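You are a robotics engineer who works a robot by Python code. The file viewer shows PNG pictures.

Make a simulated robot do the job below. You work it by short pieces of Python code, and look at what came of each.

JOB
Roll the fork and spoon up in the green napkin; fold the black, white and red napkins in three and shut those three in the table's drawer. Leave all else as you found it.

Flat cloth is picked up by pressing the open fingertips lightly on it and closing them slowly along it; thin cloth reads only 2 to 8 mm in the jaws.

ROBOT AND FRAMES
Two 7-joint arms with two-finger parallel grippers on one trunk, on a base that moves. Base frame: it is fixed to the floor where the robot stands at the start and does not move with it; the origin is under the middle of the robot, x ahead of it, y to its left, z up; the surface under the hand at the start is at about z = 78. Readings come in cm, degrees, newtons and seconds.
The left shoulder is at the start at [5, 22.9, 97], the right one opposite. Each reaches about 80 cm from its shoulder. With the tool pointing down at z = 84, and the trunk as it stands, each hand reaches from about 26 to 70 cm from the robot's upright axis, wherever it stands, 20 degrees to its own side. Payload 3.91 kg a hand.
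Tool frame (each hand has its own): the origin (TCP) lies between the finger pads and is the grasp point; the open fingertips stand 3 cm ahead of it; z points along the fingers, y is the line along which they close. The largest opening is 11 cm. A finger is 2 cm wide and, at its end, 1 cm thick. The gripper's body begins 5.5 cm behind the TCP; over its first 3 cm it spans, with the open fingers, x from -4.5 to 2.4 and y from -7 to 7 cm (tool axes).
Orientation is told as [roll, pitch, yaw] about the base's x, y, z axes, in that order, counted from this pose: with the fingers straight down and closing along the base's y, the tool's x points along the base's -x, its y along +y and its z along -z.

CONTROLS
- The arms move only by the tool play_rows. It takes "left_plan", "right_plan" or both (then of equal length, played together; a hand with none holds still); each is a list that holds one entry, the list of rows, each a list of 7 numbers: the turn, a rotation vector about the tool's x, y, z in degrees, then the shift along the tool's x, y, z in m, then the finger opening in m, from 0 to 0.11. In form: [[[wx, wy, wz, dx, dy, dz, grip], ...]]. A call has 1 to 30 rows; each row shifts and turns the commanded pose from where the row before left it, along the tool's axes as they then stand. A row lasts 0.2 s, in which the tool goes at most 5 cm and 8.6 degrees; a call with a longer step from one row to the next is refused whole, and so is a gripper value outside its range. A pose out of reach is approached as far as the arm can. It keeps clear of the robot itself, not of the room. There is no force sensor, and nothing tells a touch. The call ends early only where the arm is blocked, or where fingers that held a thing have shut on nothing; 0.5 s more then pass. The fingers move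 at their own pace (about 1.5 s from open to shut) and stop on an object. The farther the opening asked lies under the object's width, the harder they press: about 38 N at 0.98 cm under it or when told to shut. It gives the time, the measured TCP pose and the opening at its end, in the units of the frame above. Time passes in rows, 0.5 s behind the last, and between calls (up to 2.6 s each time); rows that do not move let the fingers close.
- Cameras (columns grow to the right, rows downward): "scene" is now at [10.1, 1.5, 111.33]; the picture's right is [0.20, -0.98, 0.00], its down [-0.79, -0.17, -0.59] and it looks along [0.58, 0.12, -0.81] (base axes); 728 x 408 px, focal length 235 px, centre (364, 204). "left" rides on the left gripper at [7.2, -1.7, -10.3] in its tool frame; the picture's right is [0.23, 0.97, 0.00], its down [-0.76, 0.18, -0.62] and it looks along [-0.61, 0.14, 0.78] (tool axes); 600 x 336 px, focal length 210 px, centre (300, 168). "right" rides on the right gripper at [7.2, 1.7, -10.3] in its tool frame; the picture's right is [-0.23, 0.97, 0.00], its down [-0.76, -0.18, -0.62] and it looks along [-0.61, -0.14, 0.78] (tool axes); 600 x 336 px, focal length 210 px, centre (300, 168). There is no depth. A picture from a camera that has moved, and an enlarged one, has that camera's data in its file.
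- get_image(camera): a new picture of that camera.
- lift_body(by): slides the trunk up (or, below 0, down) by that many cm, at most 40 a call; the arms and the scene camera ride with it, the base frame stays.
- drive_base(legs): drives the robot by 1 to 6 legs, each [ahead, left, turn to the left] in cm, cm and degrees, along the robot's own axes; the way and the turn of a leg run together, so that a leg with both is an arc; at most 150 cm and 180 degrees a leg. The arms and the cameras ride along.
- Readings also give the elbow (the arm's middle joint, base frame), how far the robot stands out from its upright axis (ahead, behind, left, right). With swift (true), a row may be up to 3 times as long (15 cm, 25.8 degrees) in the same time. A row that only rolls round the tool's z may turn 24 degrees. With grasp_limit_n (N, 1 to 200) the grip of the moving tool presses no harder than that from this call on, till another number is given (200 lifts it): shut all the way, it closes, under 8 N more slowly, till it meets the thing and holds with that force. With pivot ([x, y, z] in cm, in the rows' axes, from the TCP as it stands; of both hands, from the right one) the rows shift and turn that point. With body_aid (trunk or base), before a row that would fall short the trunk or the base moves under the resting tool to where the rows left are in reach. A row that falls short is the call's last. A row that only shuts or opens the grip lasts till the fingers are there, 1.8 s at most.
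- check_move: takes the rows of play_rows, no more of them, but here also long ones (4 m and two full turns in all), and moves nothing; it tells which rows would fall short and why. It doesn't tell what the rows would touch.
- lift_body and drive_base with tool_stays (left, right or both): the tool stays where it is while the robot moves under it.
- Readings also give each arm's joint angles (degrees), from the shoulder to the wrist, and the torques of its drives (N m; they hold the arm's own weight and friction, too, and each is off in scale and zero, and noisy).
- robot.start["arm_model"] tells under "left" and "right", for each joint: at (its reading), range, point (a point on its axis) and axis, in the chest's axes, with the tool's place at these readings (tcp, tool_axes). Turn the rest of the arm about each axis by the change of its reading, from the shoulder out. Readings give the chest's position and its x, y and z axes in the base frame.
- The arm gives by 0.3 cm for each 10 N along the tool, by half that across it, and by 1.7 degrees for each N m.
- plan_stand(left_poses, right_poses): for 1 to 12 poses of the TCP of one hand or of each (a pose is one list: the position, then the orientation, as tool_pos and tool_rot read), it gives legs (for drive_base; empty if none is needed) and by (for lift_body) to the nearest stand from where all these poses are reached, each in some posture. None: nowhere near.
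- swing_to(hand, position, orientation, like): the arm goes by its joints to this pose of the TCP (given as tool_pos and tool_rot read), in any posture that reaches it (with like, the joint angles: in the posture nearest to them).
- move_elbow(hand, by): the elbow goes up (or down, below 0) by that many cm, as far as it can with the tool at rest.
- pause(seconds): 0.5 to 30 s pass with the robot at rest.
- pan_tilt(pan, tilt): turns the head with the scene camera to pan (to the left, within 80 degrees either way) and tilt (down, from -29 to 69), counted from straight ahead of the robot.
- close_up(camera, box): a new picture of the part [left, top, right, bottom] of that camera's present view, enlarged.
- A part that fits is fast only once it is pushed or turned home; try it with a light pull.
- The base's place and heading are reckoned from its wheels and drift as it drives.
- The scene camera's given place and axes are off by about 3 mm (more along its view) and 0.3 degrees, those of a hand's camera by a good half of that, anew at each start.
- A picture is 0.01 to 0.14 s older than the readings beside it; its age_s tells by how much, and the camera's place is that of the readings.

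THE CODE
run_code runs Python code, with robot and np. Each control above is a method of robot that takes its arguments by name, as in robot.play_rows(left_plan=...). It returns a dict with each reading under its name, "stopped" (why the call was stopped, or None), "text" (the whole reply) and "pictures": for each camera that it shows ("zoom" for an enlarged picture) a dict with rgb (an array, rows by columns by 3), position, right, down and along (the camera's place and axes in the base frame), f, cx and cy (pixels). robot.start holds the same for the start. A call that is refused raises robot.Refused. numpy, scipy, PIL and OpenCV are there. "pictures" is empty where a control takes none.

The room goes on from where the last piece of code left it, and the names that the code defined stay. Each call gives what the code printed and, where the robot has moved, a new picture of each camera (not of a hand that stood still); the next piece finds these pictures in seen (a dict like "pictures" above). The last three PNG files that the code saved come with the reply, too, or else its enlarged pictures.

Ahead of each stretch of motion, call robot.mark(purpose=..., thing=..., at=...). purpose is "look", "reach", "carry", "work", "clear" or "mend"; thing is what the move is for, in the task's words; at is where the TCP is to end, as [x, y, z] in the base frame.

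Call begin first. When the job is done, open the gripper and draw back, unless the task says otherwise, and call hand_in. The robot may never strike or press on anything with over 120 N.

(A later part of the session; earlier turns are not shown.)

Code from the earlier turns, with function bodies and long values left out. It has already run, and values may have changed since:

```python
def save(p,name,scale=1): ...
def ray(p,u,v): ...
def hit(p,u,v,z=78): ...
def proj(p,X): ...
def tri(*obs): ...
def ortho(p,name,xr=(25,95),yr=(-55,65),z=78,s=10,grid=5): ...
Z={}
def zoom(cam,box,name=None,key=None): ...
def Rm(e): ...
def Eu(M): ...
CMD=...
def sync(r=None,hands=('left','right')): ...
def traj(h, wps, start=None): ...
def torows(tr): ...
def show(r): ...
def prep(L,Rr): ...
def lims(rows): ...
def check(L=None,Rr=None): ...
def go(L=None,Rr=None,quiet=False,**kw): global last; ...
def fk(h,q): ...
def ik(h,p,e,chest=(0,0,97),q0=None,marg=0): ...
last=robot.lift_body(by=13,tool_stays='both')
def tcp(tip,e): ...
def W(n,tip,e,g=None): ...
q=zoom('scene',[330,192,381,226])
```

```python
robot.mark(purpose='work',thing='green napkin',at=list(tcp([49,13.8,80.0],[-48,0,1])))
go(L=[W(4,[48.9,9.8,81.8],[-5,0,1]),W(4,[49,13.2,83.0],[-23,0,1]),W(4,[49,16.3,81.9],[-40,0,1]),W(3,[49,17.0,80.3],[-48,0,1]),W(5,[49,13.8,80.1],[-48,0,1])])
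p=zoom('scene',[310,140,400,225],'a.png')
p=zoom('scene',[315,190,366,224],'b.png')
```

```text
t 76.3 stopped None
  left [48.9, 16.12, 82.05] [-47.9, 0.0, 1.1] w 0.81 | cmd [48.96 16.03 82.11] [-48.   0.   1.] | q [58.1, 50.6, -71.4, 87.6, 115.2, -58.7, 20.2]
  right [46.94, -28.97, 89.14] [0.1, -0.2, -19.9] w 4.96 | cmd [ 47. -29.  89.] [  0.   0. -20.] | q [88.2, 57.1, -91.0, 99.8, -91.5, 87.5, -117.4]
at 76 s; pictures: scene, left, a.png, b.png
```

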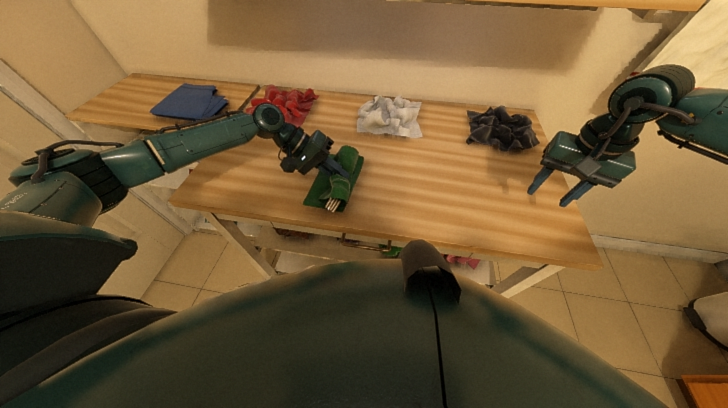

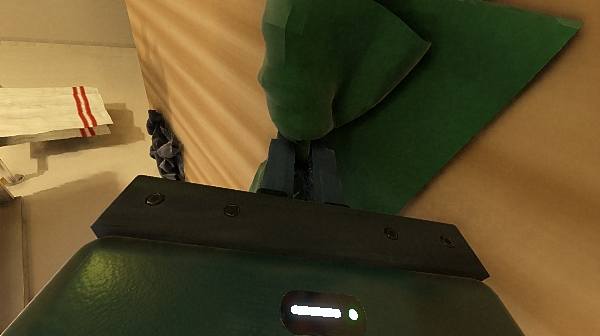

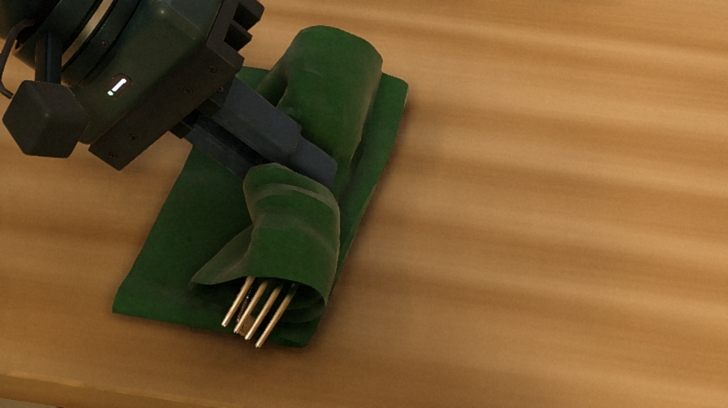

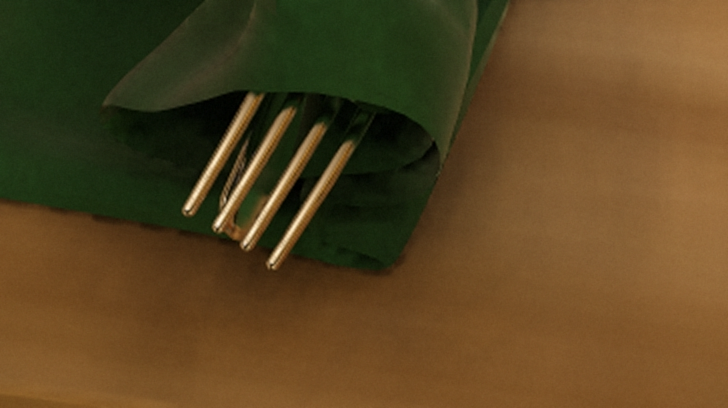

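```python
robot.mark(purpose='mend',thing='green napkin',at=list(tcp([49,7.6,80.3],[-55,0,1])))
go(L=[W(4,[49,11,82.0],[-51,0,1]),W(4,[49,7.4,81.4],[-55,0,1]),W(2,[49,7.6,80.3],[-55,0,1])])
p=zoom('scene',[320,145,410,230],'a.png')
p=zoom('scene',[335,192,386,226],'b.png')
```

```text
t 78.8 stopped None
  left [48.89, 10.18, 81.94] [-54.8, -0.1, 1.0] w 0.81 | cmd [48.96 10.06 82.02] [-55.   0.   1.] | q [54.6, 44.5, -69.3, 87.3, 116.0, -53.6, 20.5]
  right [46.94, -28.98, 89.14] [0.1, -0.2, -19.9] w 4.96 | cmd [ 47. -29.  89.] [  0.   0. -20.] | q [88.2, 57.1, -91.0, 99.8, -91.5, 87.5, -117.4]
at 79 s; pictures: scene, left, a.png, b.png
```

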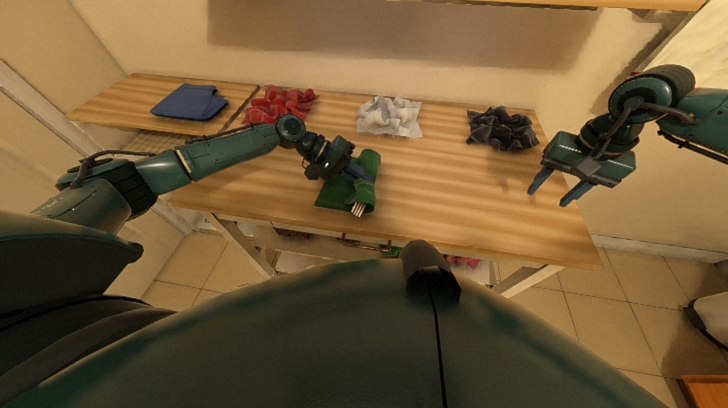

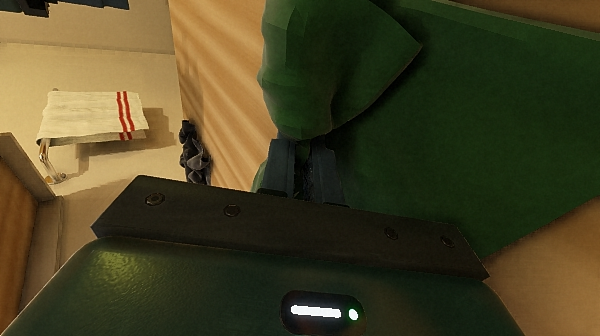

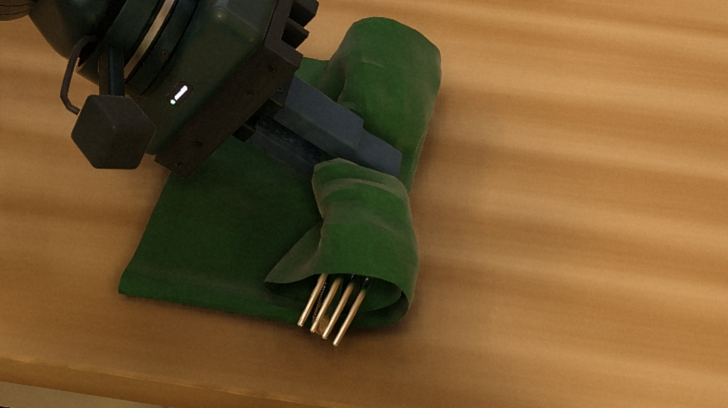

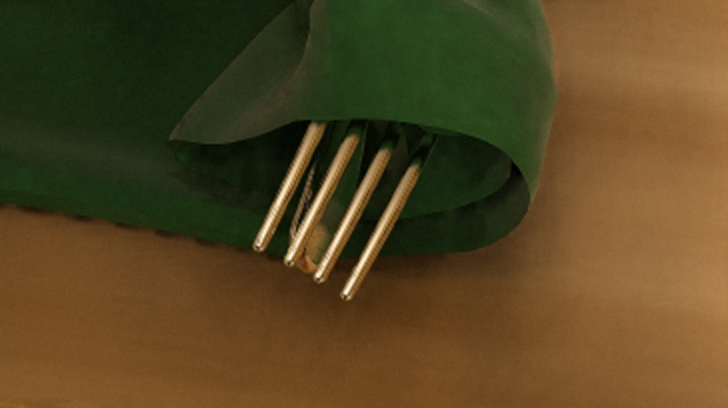

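```python
robot.mark(purpose='reach',thing='green napkin',at=list(tcp([48.5,7.5,85],[20,0,1])))
go(L=[W(3,[49,7.1,81.3],[-55,0,1],3.6),W(4,[49,10.6,84.2],[-46,0,1],4.5),W(11,[48.5,7.2,85.0],[18,0,1],7.5)])
p=zoom('scene',[320,145,410,230],'a.png','r4')
p=zoom('scene',[335,192,386,226],'b.png','r4n')
ortho(Z['r4'],'c.png',xr=(35,63),yr=(-2,26),z=79.5,s=24,grid=2)
```

```text
t 83.0 stopped None
  left [48.48, 6.3, 87.78] [18.6, -0.2, 1.1] w 7.54 | cmd [48.52  6.27 87.85] [18.  0.  1.] | q [90.1, 11.6, -97.8, 80.3, 84.8, -99.8, 69.6]
  right [46.94, -28.97, 89.16] [0.1, -0.2, -19.9] w 4.96 | cmd [ 47. -29.  89.] [  0.   0. -20.] | q [88.3, 57.1, -91.0, 99.8, -91.4, 87.6, -117.4]
at 83 s; pictures: scene, left, a.png, b.png, c.png
```

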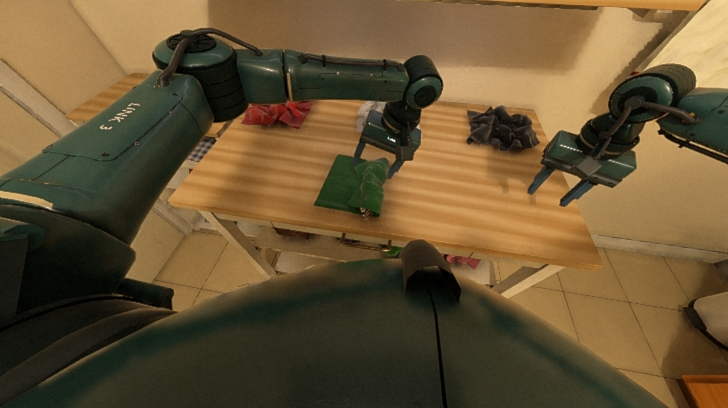

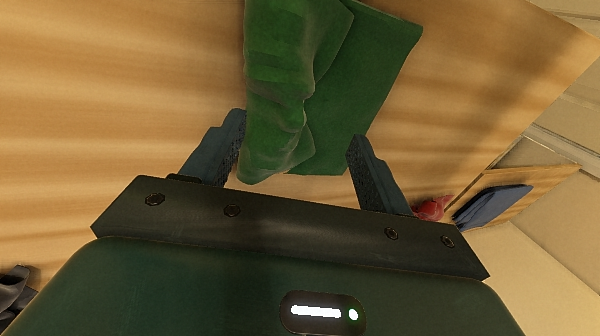

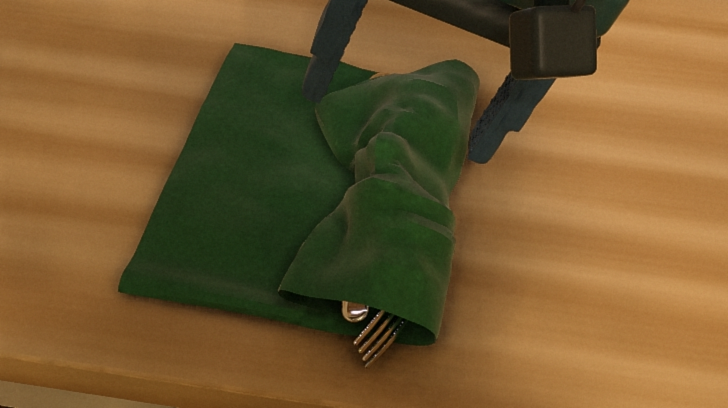

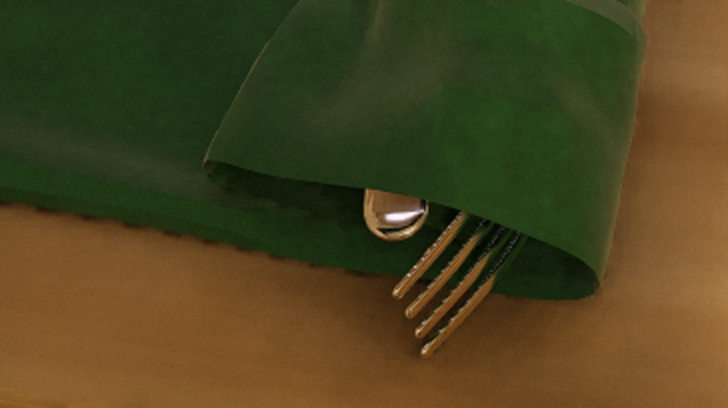

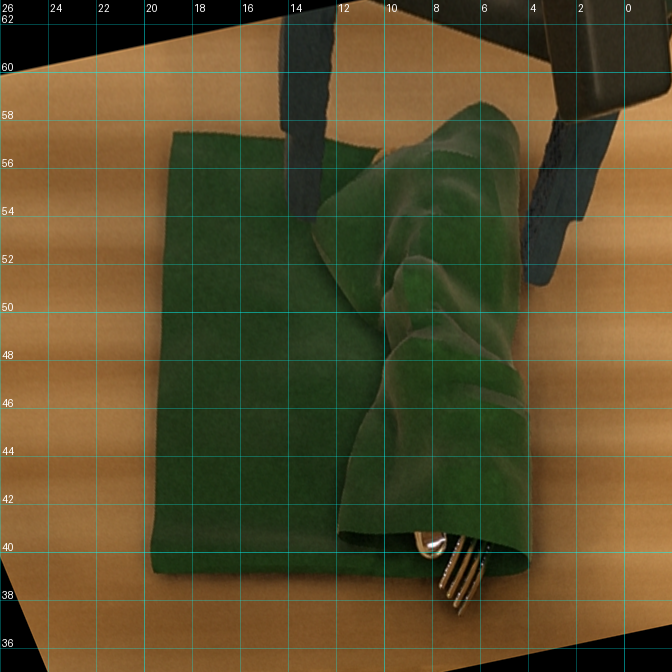

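```python
Lp=seen['left'];F=Z['r4']
print(tri((F,119,291),(Lp,422,28)),tri((F,234,44),(Lp,345,174)))
print(hit(F,119,291,78.3).round(1),hit(F,234,44,78.2).round(1),hit(Lp,422,28,78.3).round(1),hit(Lp,345,174,78.2).round(1))
print('lips',tri((F,279,290),(Lp,354,16)),tri((F,316,108),(Lp,316,150)))
for pit in(-12,-20):
    L=[W(8,[55,18.6,83],[0,0,-1],3.2),W(4,[55,18.6,78.1],[0,0,-1]),W(5,[55,12.5,84.3],[10,0,-1]),W(5,[55,3.5,81.8],[22,0,-1])]
    Rr=[W(8,[41.3,19,83],[0,pit,0],3.2),W(4,[41.3,19,78.3],[0,pit,0]),W(5,[41.3,12.5,84.3],[10,pit,0]),W(5,[41.3,3.5,81.8],[22,pit,0])]
    check(L,Rr)
    print(ik('right',tcp([41.3,19,78.3],[0,pit,0]),[0,pit,0],(0,0,110)))
```

```text
(array([40.34, 20.31, 77.83]), [0.07, 0.07]) (array([58.51, 19.21, 78.62]), [0.11, 0.11])
[40.  20.1 78.3] [58.8 19.3 78.2] [40.4 19.9 78.3] [59.  19.7 78.2]
lips (array([41.17, 12.04, 79.02]), [0.01, 0.01]) (array([54.65, 13.36, 78.27]), [0.1, 0.1])
rows 22 max step {'left': (np.float64(2.82), np.float64(3.67)), 'right': (np.float64(9.8), np.float64(4.72))}
every row is in reach
(array([  80.,  -20.,  -99.,   65., -109.,   81.,  -92.]), 0.0, array([ 33., -10., 105.]))
rows 22 max step {'left': (np.float64(2.82), np.float64(3.67)), 'right': (np.float64(9.81), np.float64(5.73))}
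every row is in reach
(array([  79.,  -20., -100.,   71., -118.,   82.,  -85.]), 0.0, array([ 33., -11., 104.]))
at 83 s; pictures: scene
```

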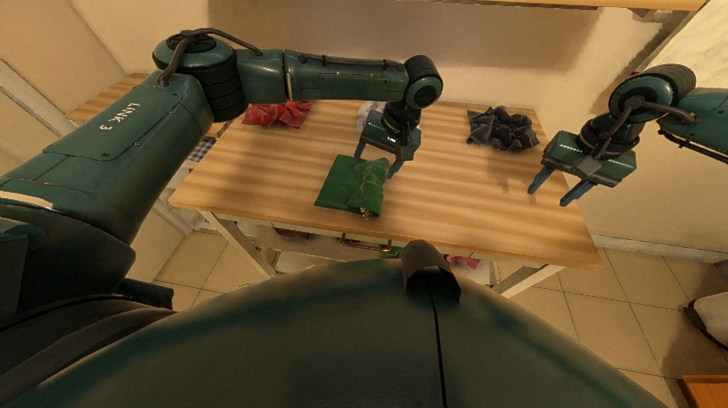

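```python
robot.mark(purpose='reach',thing='green napkin',at=list(tcp([56.5,18.7,80],[0,0,-1])))
L=[W(8,[56.5,18.7,84],[0,0,-1],3.3),(8,None,None,None),W(5,[56.5,18.7,80.2],[0,0,-1])]
Rr=[W(16,[42.0,17.5,85],[0,-15,0],3.3),W(5,[42.4,19.1,80.4],[0,-15,0])]
check(L,Rr); go(L,Rr)
p=zoom('scene',[290,130,400,230],'a.png')
```

```text
rows 21 max step {'left': (np.float64(2.76), np.float64(3.38)), 'right': (np.float64(4.83), np.float64(2.7))}
every row is in reach
t 87.7 stopped None
  left [56.41, 18.8, 83.1] [0.4, 0.1, -1.2] w 3.45 | cmd [56.5 18.7 83.2] [ 0.  0. -1.] | q [81.9, 29.8, -91.3, 70.1, 84.9, -82.9, 39.5]
  right [41.45, 19.08, 83.36] [0.1, -14.9, -0.1] w 3.48 | cmd [41.62 19.1  83.3 ] [  0. -15.   0.] | q [83.7, -20.0, -99.7, 66.6, -107.6, 80.3, -90.1]
at 88 s; pictures: scene, right, left, a.png
```

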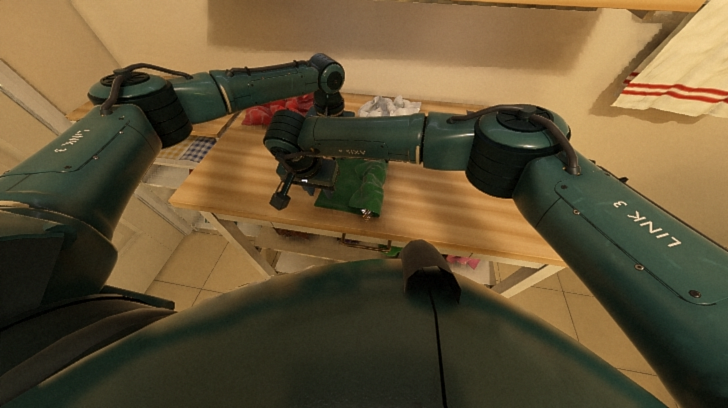

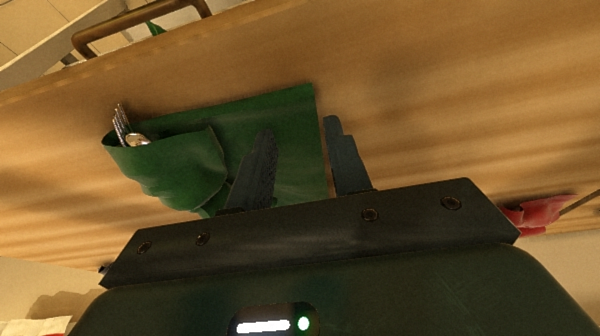

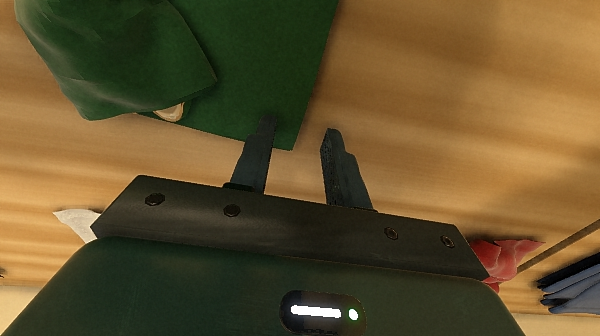

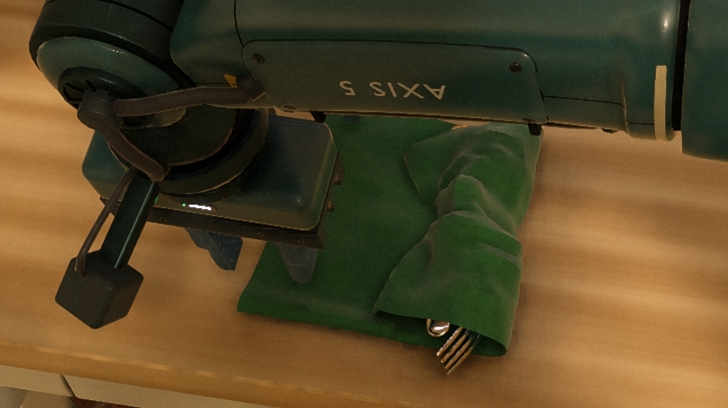

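```python
Lp=seen['left'];Rp=seen['right']
print('R corner',hit(Rp,313,84,78.3).round(1),hit(Rp,321,140,78.2).round(1),'L corner',hit(Lp,293,150,78.2).round(1),hit(Lp,305,108,78.2).round(1),'handle end',hit(Lp,176,121,78.7).round(1))
print('tines',hit(Rp,120,104,79).round(1),hit(Rp,113,118,80.5).round(1))
Z['handleR']=zoom('right',[40,0,280,135])
robot.mark(purpose='work',thing='green napkin',at=list(tcp([56.5,18.7,78.0],[0,0,-1])))
go(L=[W(3,[56.6,18.6,78.05],[3,0,-1]),(1,None,None,None),W(6,[56.6,18.5,78.05],[0,0,-1],0),(1,None,None,None)],
   Rr=[W(3,[42.5,19.1,78.15],[3,-15,0]),(1,None,None,None),W(6,[42.5,19.0,78.15],[0,-15,0],0),(1,None,None,None)],grasp_limit_n=25)
p=zoom('scene',[290,130,400,230],'a.png')
```

```text
R corner [40.  20.7 78.3] [45.7 20.5 78.2] L corner [59.3 18.9 78.2] [55.4 19.  78.2] handle end [58.2  9.6 78.7]
tines [37.7  7.9 79. ] [37.7  8.2 80.5]
t 90.4 stopped None
  left [56.59, 18.47, 81.43] [0.4, -0.4, -1.2] w 0.0 | cmd [56.6  18.5  81.05] [ 0.  0. -1.] | q [81.0, 28.8, -93.0, 68.8, 84.7, -80.4, 39.4]
  right [41.57, 18.99, 81.41] [0.1, -15.5, -0.1] w 0.2 | cmd [41.72 19.   81.05] [  0. -15.   0.] | q [81.9, -20.4, -101.7, 65.5, -109.1, 78.4, -89.8]
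at 91 s; pictures: scene, right, left, a.png
```

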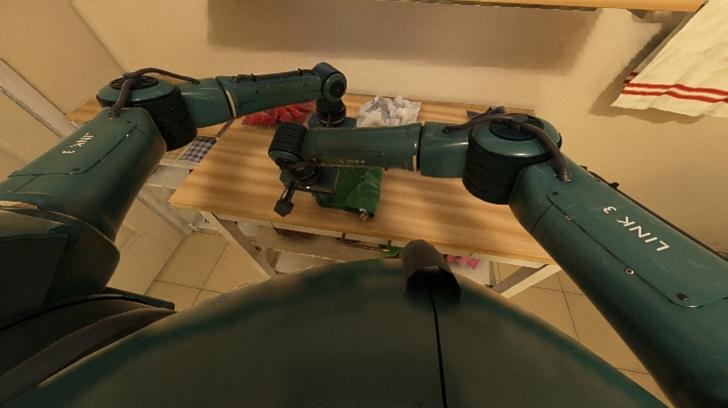

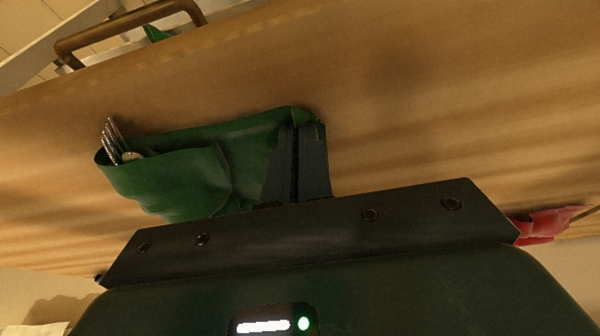

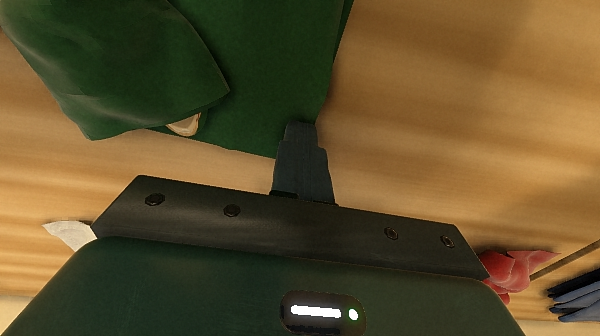

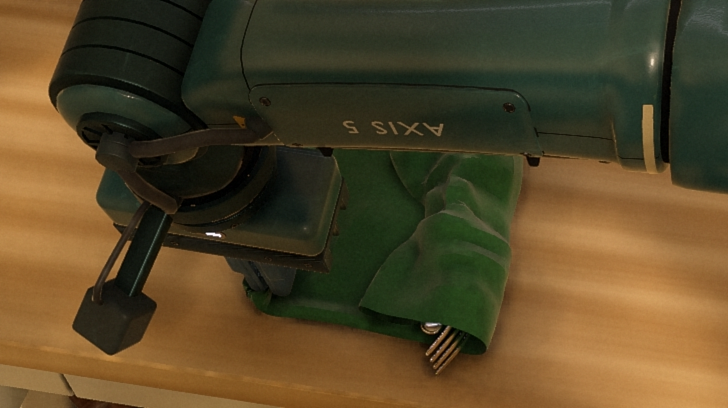

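```python
p=zoom('right',[220,80,380,170],'a.png')
p=zoom('left',[230,60,410,165],'b.png','l5')
p=zoom('scene',[310,185,355,213],'c.png')
Lp=seen['left']
print(hit(Lp,333,75,78.3).round(1),hit(Lp,319,115,78.3).round(1),hit(Lp,272,157,78.3).round(1))
```

```text
[52.5 19.8 78.3] [55.1 19.6 78.3] [59.3 16.9 78.3]
at 96 s; pictures: a.png, b.png, c.png
```

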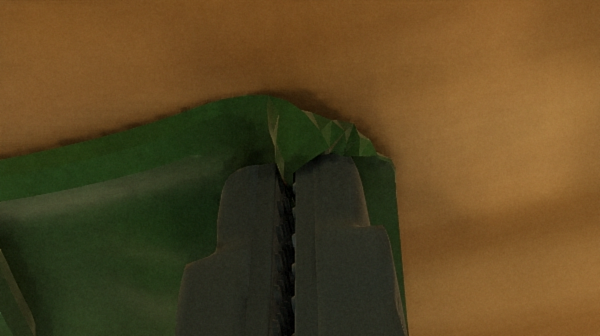

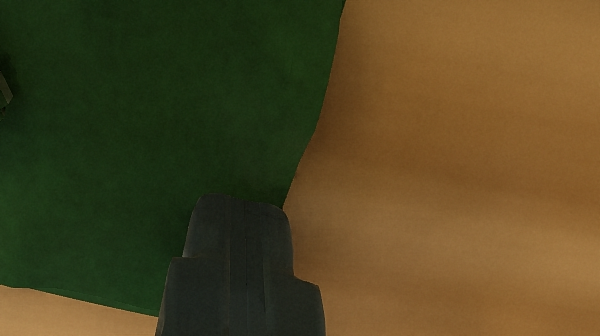

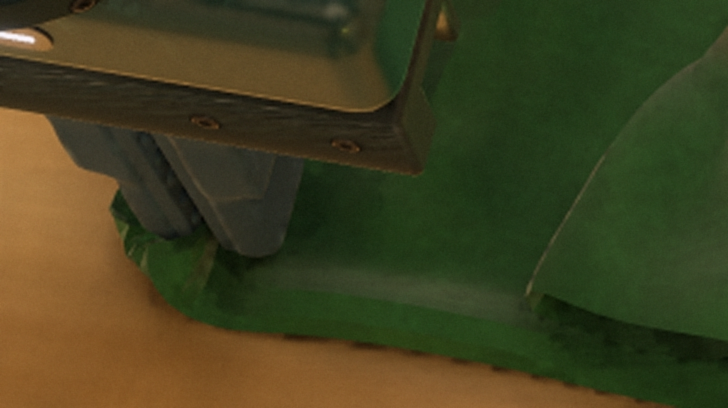

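```python
robot.mark(purpose='mend',thing='green napkin',at=list(tcp([56.6,18.4,78.1],[-1,0,-1])))
go(L=[W(2,[56.6,18.5,79.3],[-2,0,-1],0.6),W(3,[56.6,18.5,79.2],[-5,0,-1],3.9),W(2,[56.6,18.5,78.15],[-5,0,-1]),(1,None,None,None),W(7,[56.6,18.3,78.1],[-2,0,-1],0),(1,None,None,None)],grasp_limit_n=25)
p=zoom('left',[230,60,410,165],'b.png','l5')
```

```text
t 100.1 stopped None
  left [56.57, 18.4, 81.42] [-1.7, -0.3, -1.2] w 0.23 | cmd [56.6 18.4 81.1] [-2.  0. -1.] | q [80.1, 29.5, -91.3, 68.8, 85.3, -79.9, 38.5]
  right [41.57, 18.99, 81.41] [0.0, -15.5, -0.1] w 0.2 | cmd [41.72 19.   81.05] [  0. -15.   0.] | q [81.9, -20.4, -101.8, 65.5, -109.1, 78.4, -89.8]
at 101 s; pictures: scene, b.png
```

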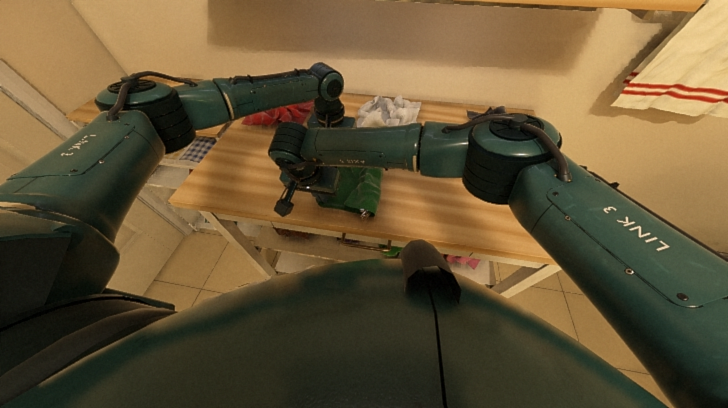

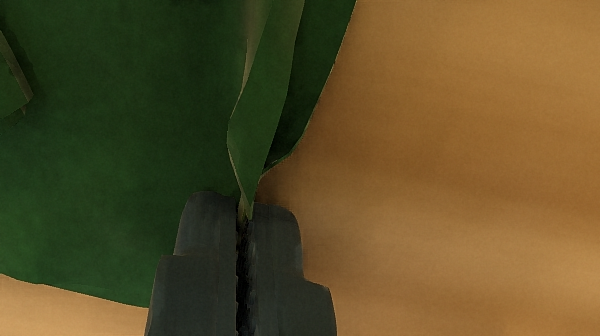

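```python
robot.mark(purpose='work',thing='green napkin',at=list(tcp([55.9,4.6,82.0],[20,0,-1])))
pts=[(4,17.2,81.8,2),(4,13.2,84.2,8),(4,8.5,83.9,14),(4,4.6,82.0,20)]
L=[W(n,[56.6-0.18*(i+1),y,z],[r,0,-1]) for i,(n,y,z,r) in enumerate(pts)]
Rr=[W(n,[42.5-0.2*(i+1),y+0.3-0.2*i,z],[r,-15,0]) for i,(n,y,z,r) in enumerate(pts)]
check(L,Rr); go(L,Rr)
p=zoom('scene',[320,145,410,230],'a.png')
```

```text
rows 16 max step {'left': (np.float64(1.39), np.float64(1.59)), 'right': (np.float64(1.42), np.float64(1.73))}
every row is in reach
t 105.7 stopped None
  left [55.71, 3.64, 84.62] [19.9, 0.0, -1.3] w 0.23 | cmd [55.86  3.57 84.82] [20.  0. -1.] | q [86.0, -3.2, -99.9, 48.7, 80.8, -95.7, 51.1]
  right [40.87, 3.27, 84.81] [19.6, -15.1, 0.2] w 0.2 | cmd [40.97  3.27 84.72] [ 20. -15.   0.] | q [81.7, 22.5, -96.1, 111.2, -116.1, 64.7, -88.9]
at 106 s; pictures: scene, right, left, a.png
```

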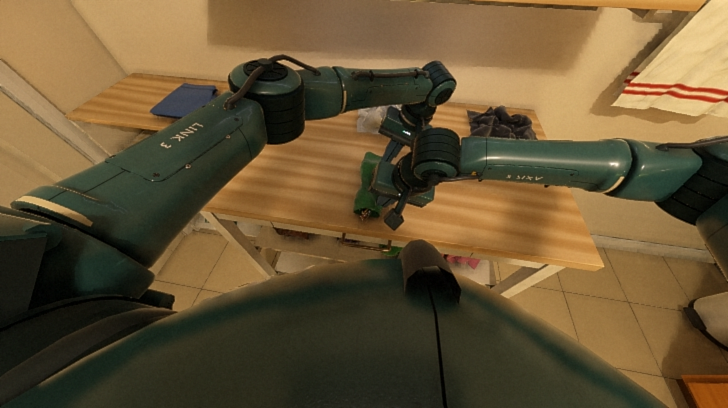

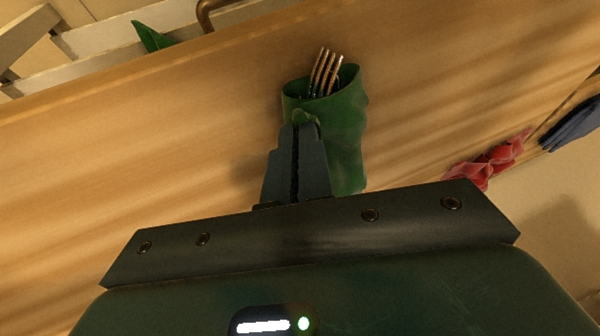

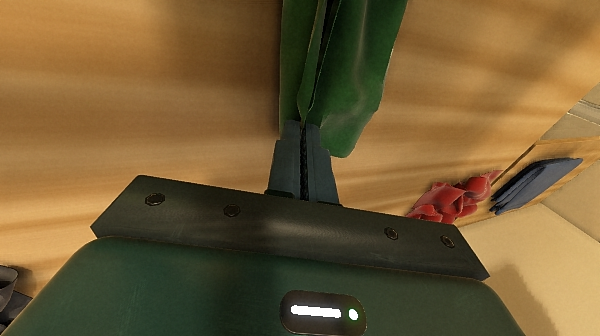

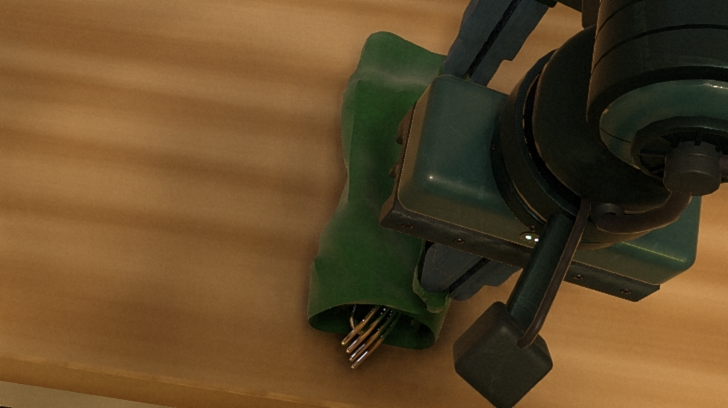

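```python
Lp=seen['left'];Rp=seen['right']
p=zoom('right',[220,30,420,142],'a.png')
p=zoom('left',[200,0,480,170],'b.png')
print('near rear',hit(Rp,282,92,79.8).round(1),'near front',hit(Rp,363,72,79.8).round(1),'far rear',hit(Lp,279,120,79.8).round(1),hit(Lp,281,40,79.8).round(1),'far front',hit(Lp,378,108,79.8).round(1),hit(Lp,400,30,79.8).round(1))
```

```text
near rear [39.5  4.2 79.8] near front [40.2 10.8 79.8] far rear [55.9  3.8 79.8] [50.6  3.1 79.8] far front [54.4 12.7 79.8] [48.7 11.5 79.8]
at 106 s; pictures: a.png, b.png
```

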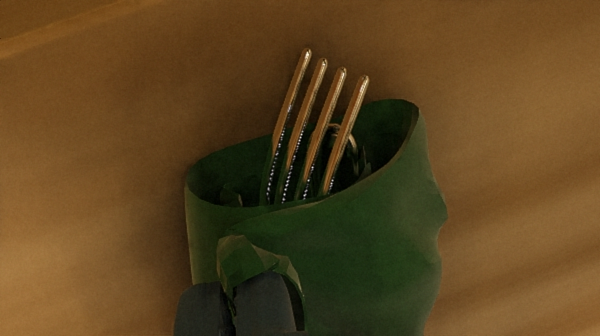

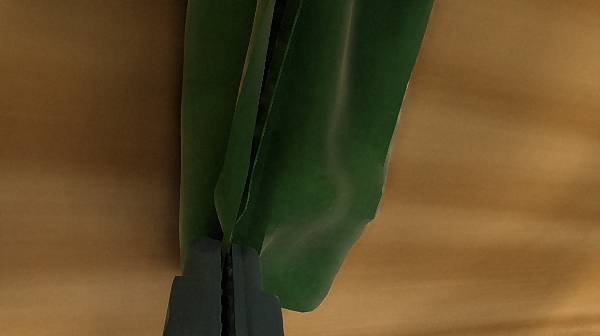

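```python
robot.mark(purpose='work',thing='green napkin',at=list(tcp([55.8,1.8,80.7],[26,0,-1])))
L=[W(3,[55.8,2.9,81.8],[23,0,-1]),W(3,[55.8,1.7,80.7],[26,0,-1])]
Rr=[W(3,[41.6,3.2,81.7],[23,-15,0]),W(3,[41.6,2.3,80.7],[26,-15,0])]
check(L,Rr); go(L,Rr)
p=zoom('scene',[330,145,420,230],'a.png')
p=zoom('left',[200,0,480,170],'b.png')
```

```text
rows 6 max step {'left': (np.float64(0.68), np.float64(1.0)), 'right': (np.float64(0.55), np.float64(1.0))}
every row is in reach
t 107.5 stopped None
  left [55.64, 0.41, 83.26] [26.0, -0.2, -1.0] w 0.23 | cmd [55.78  0.39 83.4 ] [26.  0. -1.] | q [83.0, -16.4, -102.8, 30.5, 77.9, -97.7, 46.7]
  right [40.88, 1.02, 83.44] [25.9, -14.9, 0.3] w 0.2 | cmd [40.9   0.98 83.3 ] [ 26. -15.   0.] | q [78.0, 30.2, -96.2, 114.1, -117.9, 56.3, -93.7]
at 108 s; pictures: scene, right, left, a.png, b.png
```

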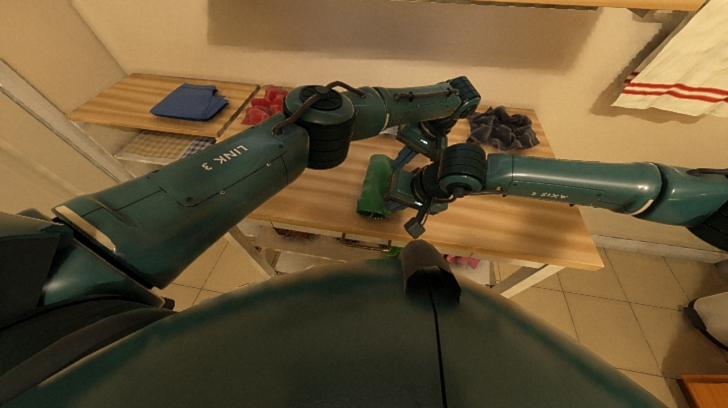

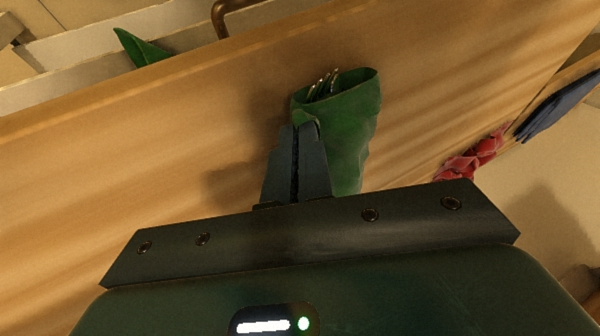

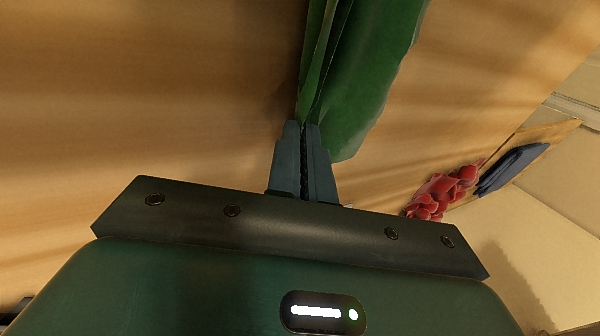

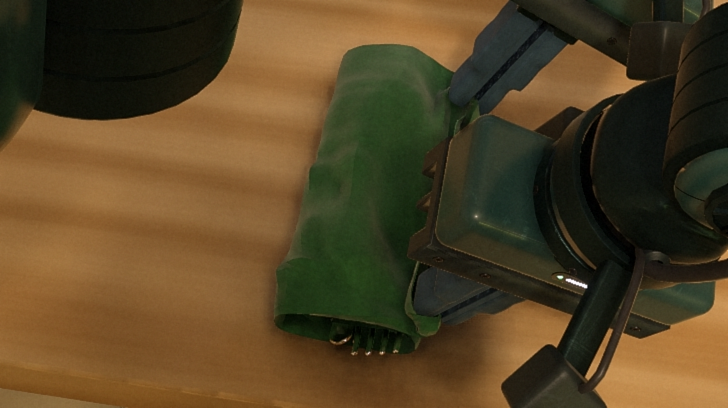

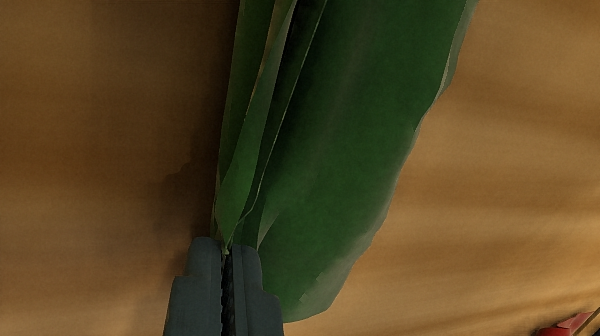

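```python
robot.mark(purpose='clear',thing='green napkin',at=list(tcp([53,6,86.5],[5,0,0])))
L=[W(2,[55.8,1.6,80.9],[26,0,-1],2.4),W(3,[55.6,0.6,83.5],[22,0,-1],2.8),W(7,[52,6,86.5],[0,0,0],7)]
Rr=[W(2,[41.6,2.2,80.9],[26,-15,0],2.4),W(3,[41.0,0.4,83.8],[24,-15,0],2.8),W(8,[42,-18,86],[5,-5,0],4)]
check(L,Rr); go(L,Rr)
p=zoom('scene',[330,145,420,230],'a.png','r6')
p=zoom('left',[130,0,470,190],'b.png')
ortho(Z['r6'],'c.png',xr=(35,63),yr=(-8,20),z=79.5,s=24,grid=2)
```

```text
rows 13 max step {'left': (np.float64(1.85), np.float64(4.25)), 'right': (np.float64(3.25), np.float64(4.06))}
every row is in reach
t 111.2 stopped None
  left [51.95, 6.08, 89.35] [0.1, -0.1, -0.2] w 6.96 | cmd [52.   6.  89.5] [ 0.  0. -0.] | q [87.1, 18.6, -88.9, 78.2, 87.1, -89.6, 59.4]
  right [41.65, -18.31, 89.14] [4.9, -5.0, 0.3] w 4.0 | cmd [ 41.74 -18.26  88.98] [ 5. -5.  0.] | q [91.0, 52.3, -95.4, 117.2, -93.9, 79.1, -115.3]
at 111 s; pictures: scene, right, left, a.png, b.png, c.png
```

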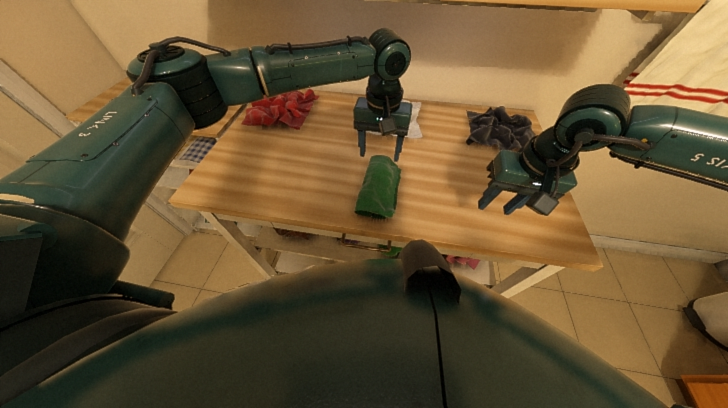

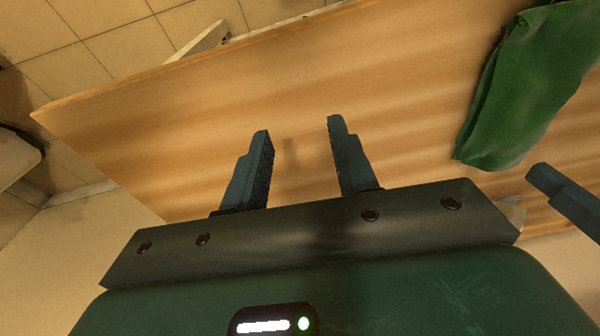

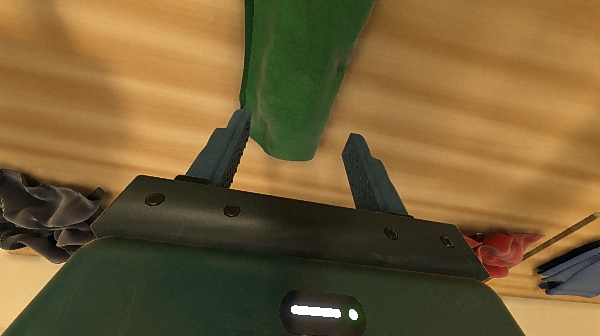

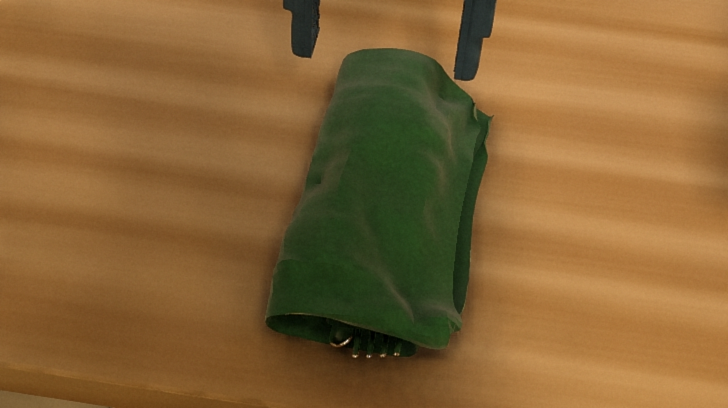

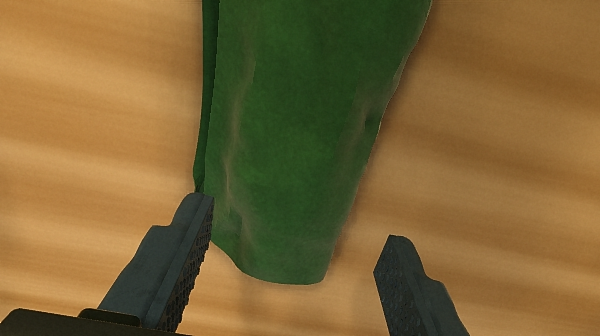

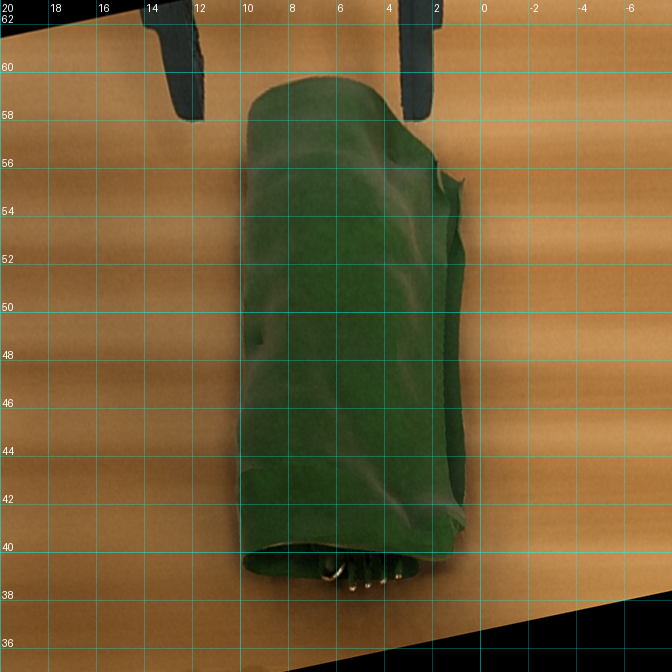

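```python
robot.mark(purpose='reach',thing='green napkin roll',at=list(tcp([48.6,5.6,79.9],[-15,0,0])))
L=[(12,[46,36,92],[0,0,0],5)]
Rr=[(3,None,None,None),W(10,[48.2,5.0,85.5],[-12,0,0],11),W(5,[48.6,5.5,79.9],[-15,0,0],11)]
check(L,Rr); go(L,Rr)
p=zoom('scene',[330,145,420,230],'a.png')
```

```text
rows 18 max step {'left': (np.float64(2.56), np.float64(0.0)), 'right': (np.float64(3.61), np.float64(2.47))}
every row is in reach
t 115.2 stopped None
  left [45.98, 36.05, 91.97] [0.1, -0.3, -0.3] w 5.05 | cmd [46. 36. 92.] [0. 0. 0.] | q [89.7, 65.9, -88.0, 98.3, 89.9, -91.5, 32.1]
  right [48.47, 6.3, 82.89] [-15.0, -0.2, 0.1] w 10.99 | cmd [48.6   6.28 82.8 ] [-15.   0.   0.] | q [85.7, -11.2, -102.5, 55.2, -92.9, 91.6, -113.0]
at 115 s; pictures: scene, right, left, a.png
```

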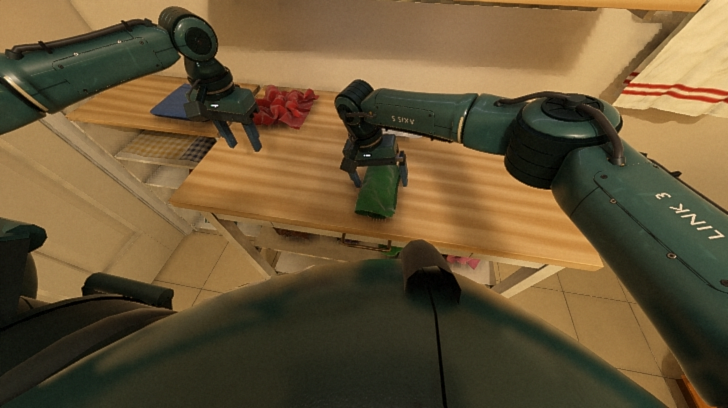

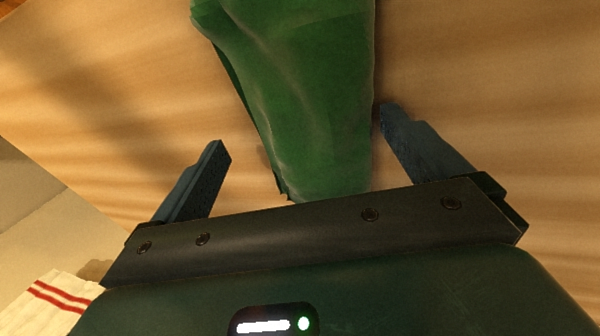

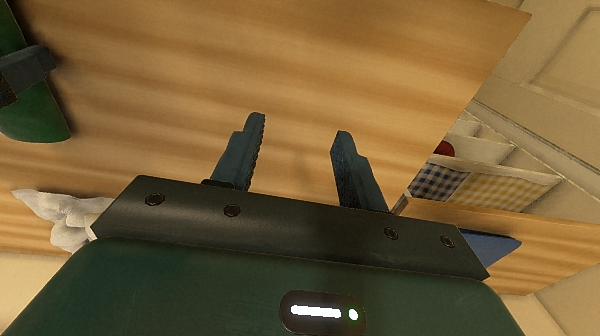

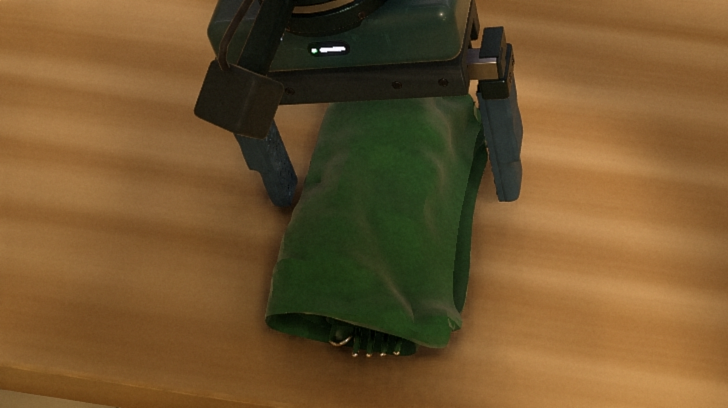

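```python
robot.mark(purpose='reach',thing='green napkin roll',at=list(tcp([48.6,5.7,78.6],[-12,0,0])))
go(Rr=[W(5,[48.6,5.6,79.15],[-14,0,0],5.6),W(5,[48.6,5.7,78.55],[-12,0,0],1.0),(2,None,None,0)],grasp_limit_n=9)
p=zoom('scene',[330,145,420,230],'a.png')
```

```text
t 122.5 stopped None
  left [45.96, 36.05, 91.98] [0.1, -0.3, -0.2] w 5.05 | cmd [46. 36. 92.] [0. 0. 0.] | q [89.7, 65.9, -88.0, 98.3, 89.9, -91.5, 32.1]
  right [48.48, 6.36, 81.71] [-12.1, -0.3, 0.2] w 1.57 | cmd [48.6   6.32 81.48] [-12.   0.   0.] | q [84.4, -9.5, -102.3, 56.9, -93.4, 88.5, -112.7]
at 123 s; pictures: scene, right, a.png
```

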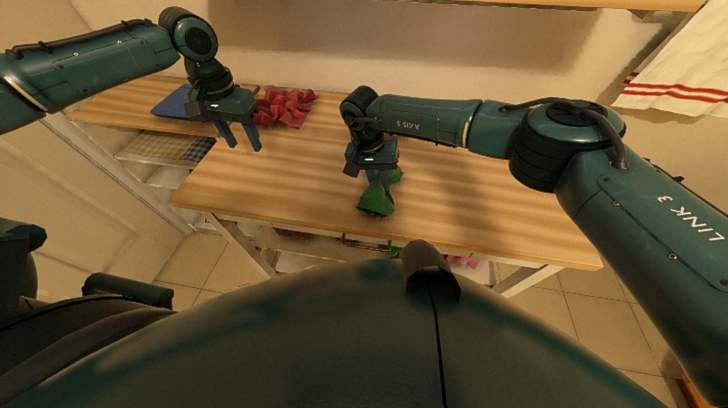

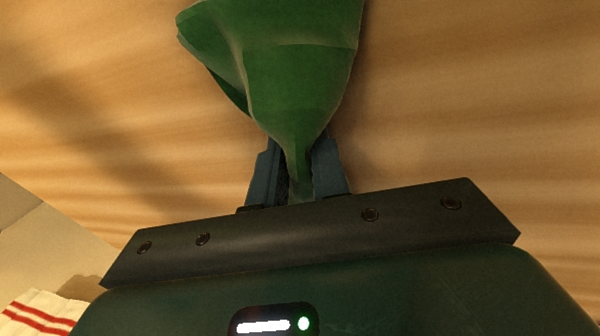

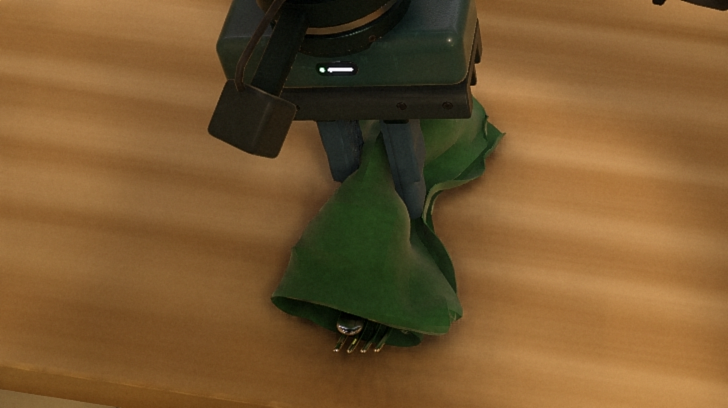

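```python
robot.mark(purpose='carry',thing='green napkin roll',at=list(tcp([48.6,-32,80.2],[55,0,0])))
Rr=[W(4,[48.6,4,82.6],[4,0,0]),W(6,[48.6,-8,84.2],[38,0,0]),W(5,[48.6,-20,83.2],[55,0,0]),W(5,[48.6,-28,80.7],[55,0,0]),W(4,[48.6,-32,80.2],[55,0,0])]
check(None,Rr); go(None,Rr)
p=zoom('scene',[470,150,600,250],'a.png')
```

```text
rows 24 max step {'right': (np.float64(2.72), np.float64(6.25))}
right hand would fall short: row 20, 21, 22, 23 (row 20: joint 7 at its end (1 is at the shoulder); short by 1.2 cm and 1.0 degrees; another posture of the arm reaches the last pose; with body_aid the robot looks for a place from which the rows are in reach)
t 127.6 stopped None
  left [45.98, 36.05, 91.97] [0.1, -0.3, -0.2] w 5.05 | cmd [46. 36. 92.] [0. 0. 0.] | q [89.8, 65.9, -88.0, 98.3, 90.0, -91.6, 32.1]
  right [48.47, -29.2, 82.75] [55.2, 0.4, -0.1] w 1.45 | cmd [ 48.6  -34.46  81.92] [55.  0.  0.] | q [29.0, 33.4, -2.3, 73.1, -92.1, 103.9, -172.6]
at 128 s; pictures: scene, right, a.png
```

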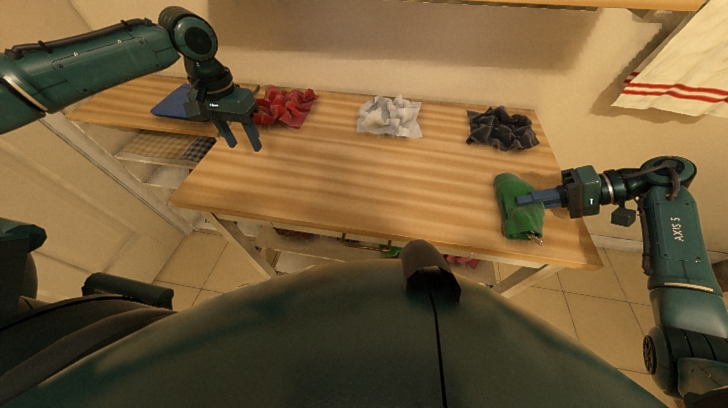

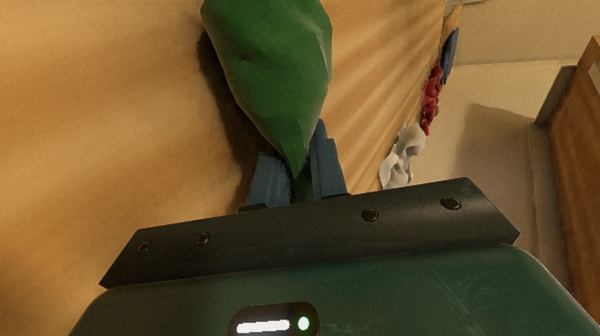

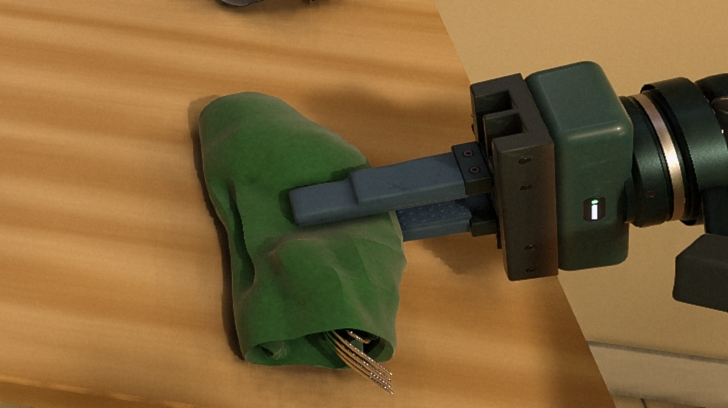

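```python
print(last['text'])
sync(last,['right'])
_go=go
def check(L=None,Rr=None,strict=True):
    trs,rows,n=prep(L,Rr)
    k=int(np.ceil(n/30)); idx=sorted(set(list(range(0,n,k))+[n]))
    r=robot.check_move(**{h+'_plan':[torows(t[idx])] for h,t in trs.items()})
    ok='every row is in reach' in r['text']
    if not ok or not strict: print('rows',n,'step',k,lims(rows),r['text'][:900])
    return ok
def go(L=None,Rr=None,nocheck=False,**kw):
    if not nocheck and not check(L,Rr): raise RuntimeError('out of reach, not played')
    r=_go(L,Rr,**kw)
    for h,pl in(('left',L),('right',Rr)):
        if pl is not None and np.linalg.norm(np.array(r[h+'_tool_pos'])-CMD[h]['p'])>1.0: print('OFF',h,r['text'][:500])
    return r
p=zoom('scene',[490,210,560,255],'a.png')
```

```text
t: 127.6
left_tool_pos: [45.98, 36.05, 91.97]
left_tool_rot: [0.1, -0.3, -0.2]
left_gripper_width: 5.05
left_joint angles: [89.8, 65.9, -88.0, 98.3, 90.0, -91.6, 32.1]
left_joint torques: [7.06, 0.03, 5.41, -1.19, -0.19, 0.0, 0.14]
left_elbow: [19.5, 50.39, 110.0]
right_tool_pos: [48.47, -29.2, 82.75]
right_tool_rot: [55.2, 0.4, -0.1]
right_gripper_width: 1.45
right_joint angles: [29.0, 33.4, -2.3, 73.1, -92.1, 103.9, -172.6]
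right_joint torques: [11.92, 7.56, 4.68, 3.36, 0.95, 0.02, 0.24]
right_elbow: [19.3, -39.89, 88.31]
right hand out of reach, approached as far as the arm can: row 20 (row 20: joint 7 at its end (1 is at the shoulder); short by 1.2 cm and 1.0 degrees)
right joints allow a turn about the tool's z of: [340.0, 0.0]
trunk travel left (down, up): [-32.0, 18.3]
robot x, y, heading: [0.33, -0.21, 0.1]
stands out: [53.0, 30.0, 57.0, 50.0]
chest position: [0.01, 0.02, 110.01]
chest axes: [[1.0, 0.0, -0.0001], [0.0, 1.0, 0.0], [0.0001, 0.0, 1.0]]
head pan, tilt: [11.8, 53.9]
at 128 s; pictures: a.png
```

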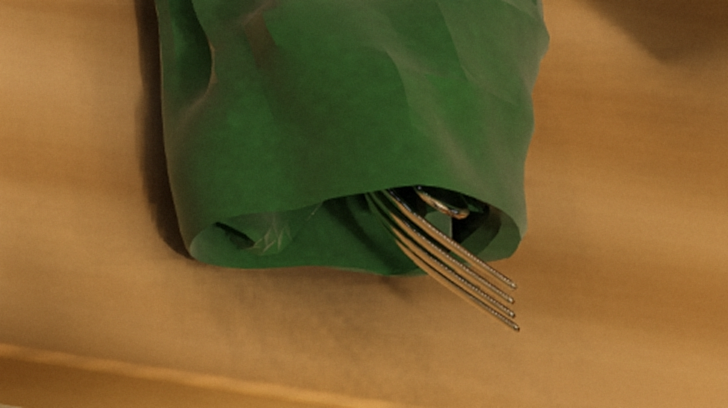

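```python
robot.mark(purpose='clear',thing='green napkin roll',at=list(tcp([47,-29,87],[5,0,-10])))
Rr=[W(3,[48.5,-27.3,80.1],[51,0,-2]),W(3,[48.5,-26.5,81.1],[50,0,-2],4.2),W(4,[48.3,-30.0,84.8],[38,0,-6],5),W(6,[47,-28,87.5],[5,0,-10],5)]
go(None,Rr)
p=zoom('scene',[465,155,585,255],'a.png','r7')
ortho(Z['r7'],'c.png',xr=(35,63),yr=(-42,-14),z=79.7,s=24,grid=2)
p=zoom('scene',[490,210,560,255],'b.png')
```

```text
t 131.9 stopped None
  left [45.97, 36.06, 91.97] [0.1, -0.3, -0.2] w 5.05 | cmd [46. 36. 92.] [0. 0. 0.] | q [89.8, 65.9, -88.0, 98.3, 90.0, -91.6, 32.1]
  right [46.92, -28.21, 90.52] [4.8, -0.1, -10.0] w 5.08 | cmd [ 46.95 -28.26  90.49] [  5.   0. -10.] | q [57.2, 50.8, -46.3, 100.3, -104.5, 105.9, -130.5]
at 132 s; pictures: scene, right, a.png, c.png, b.png
```

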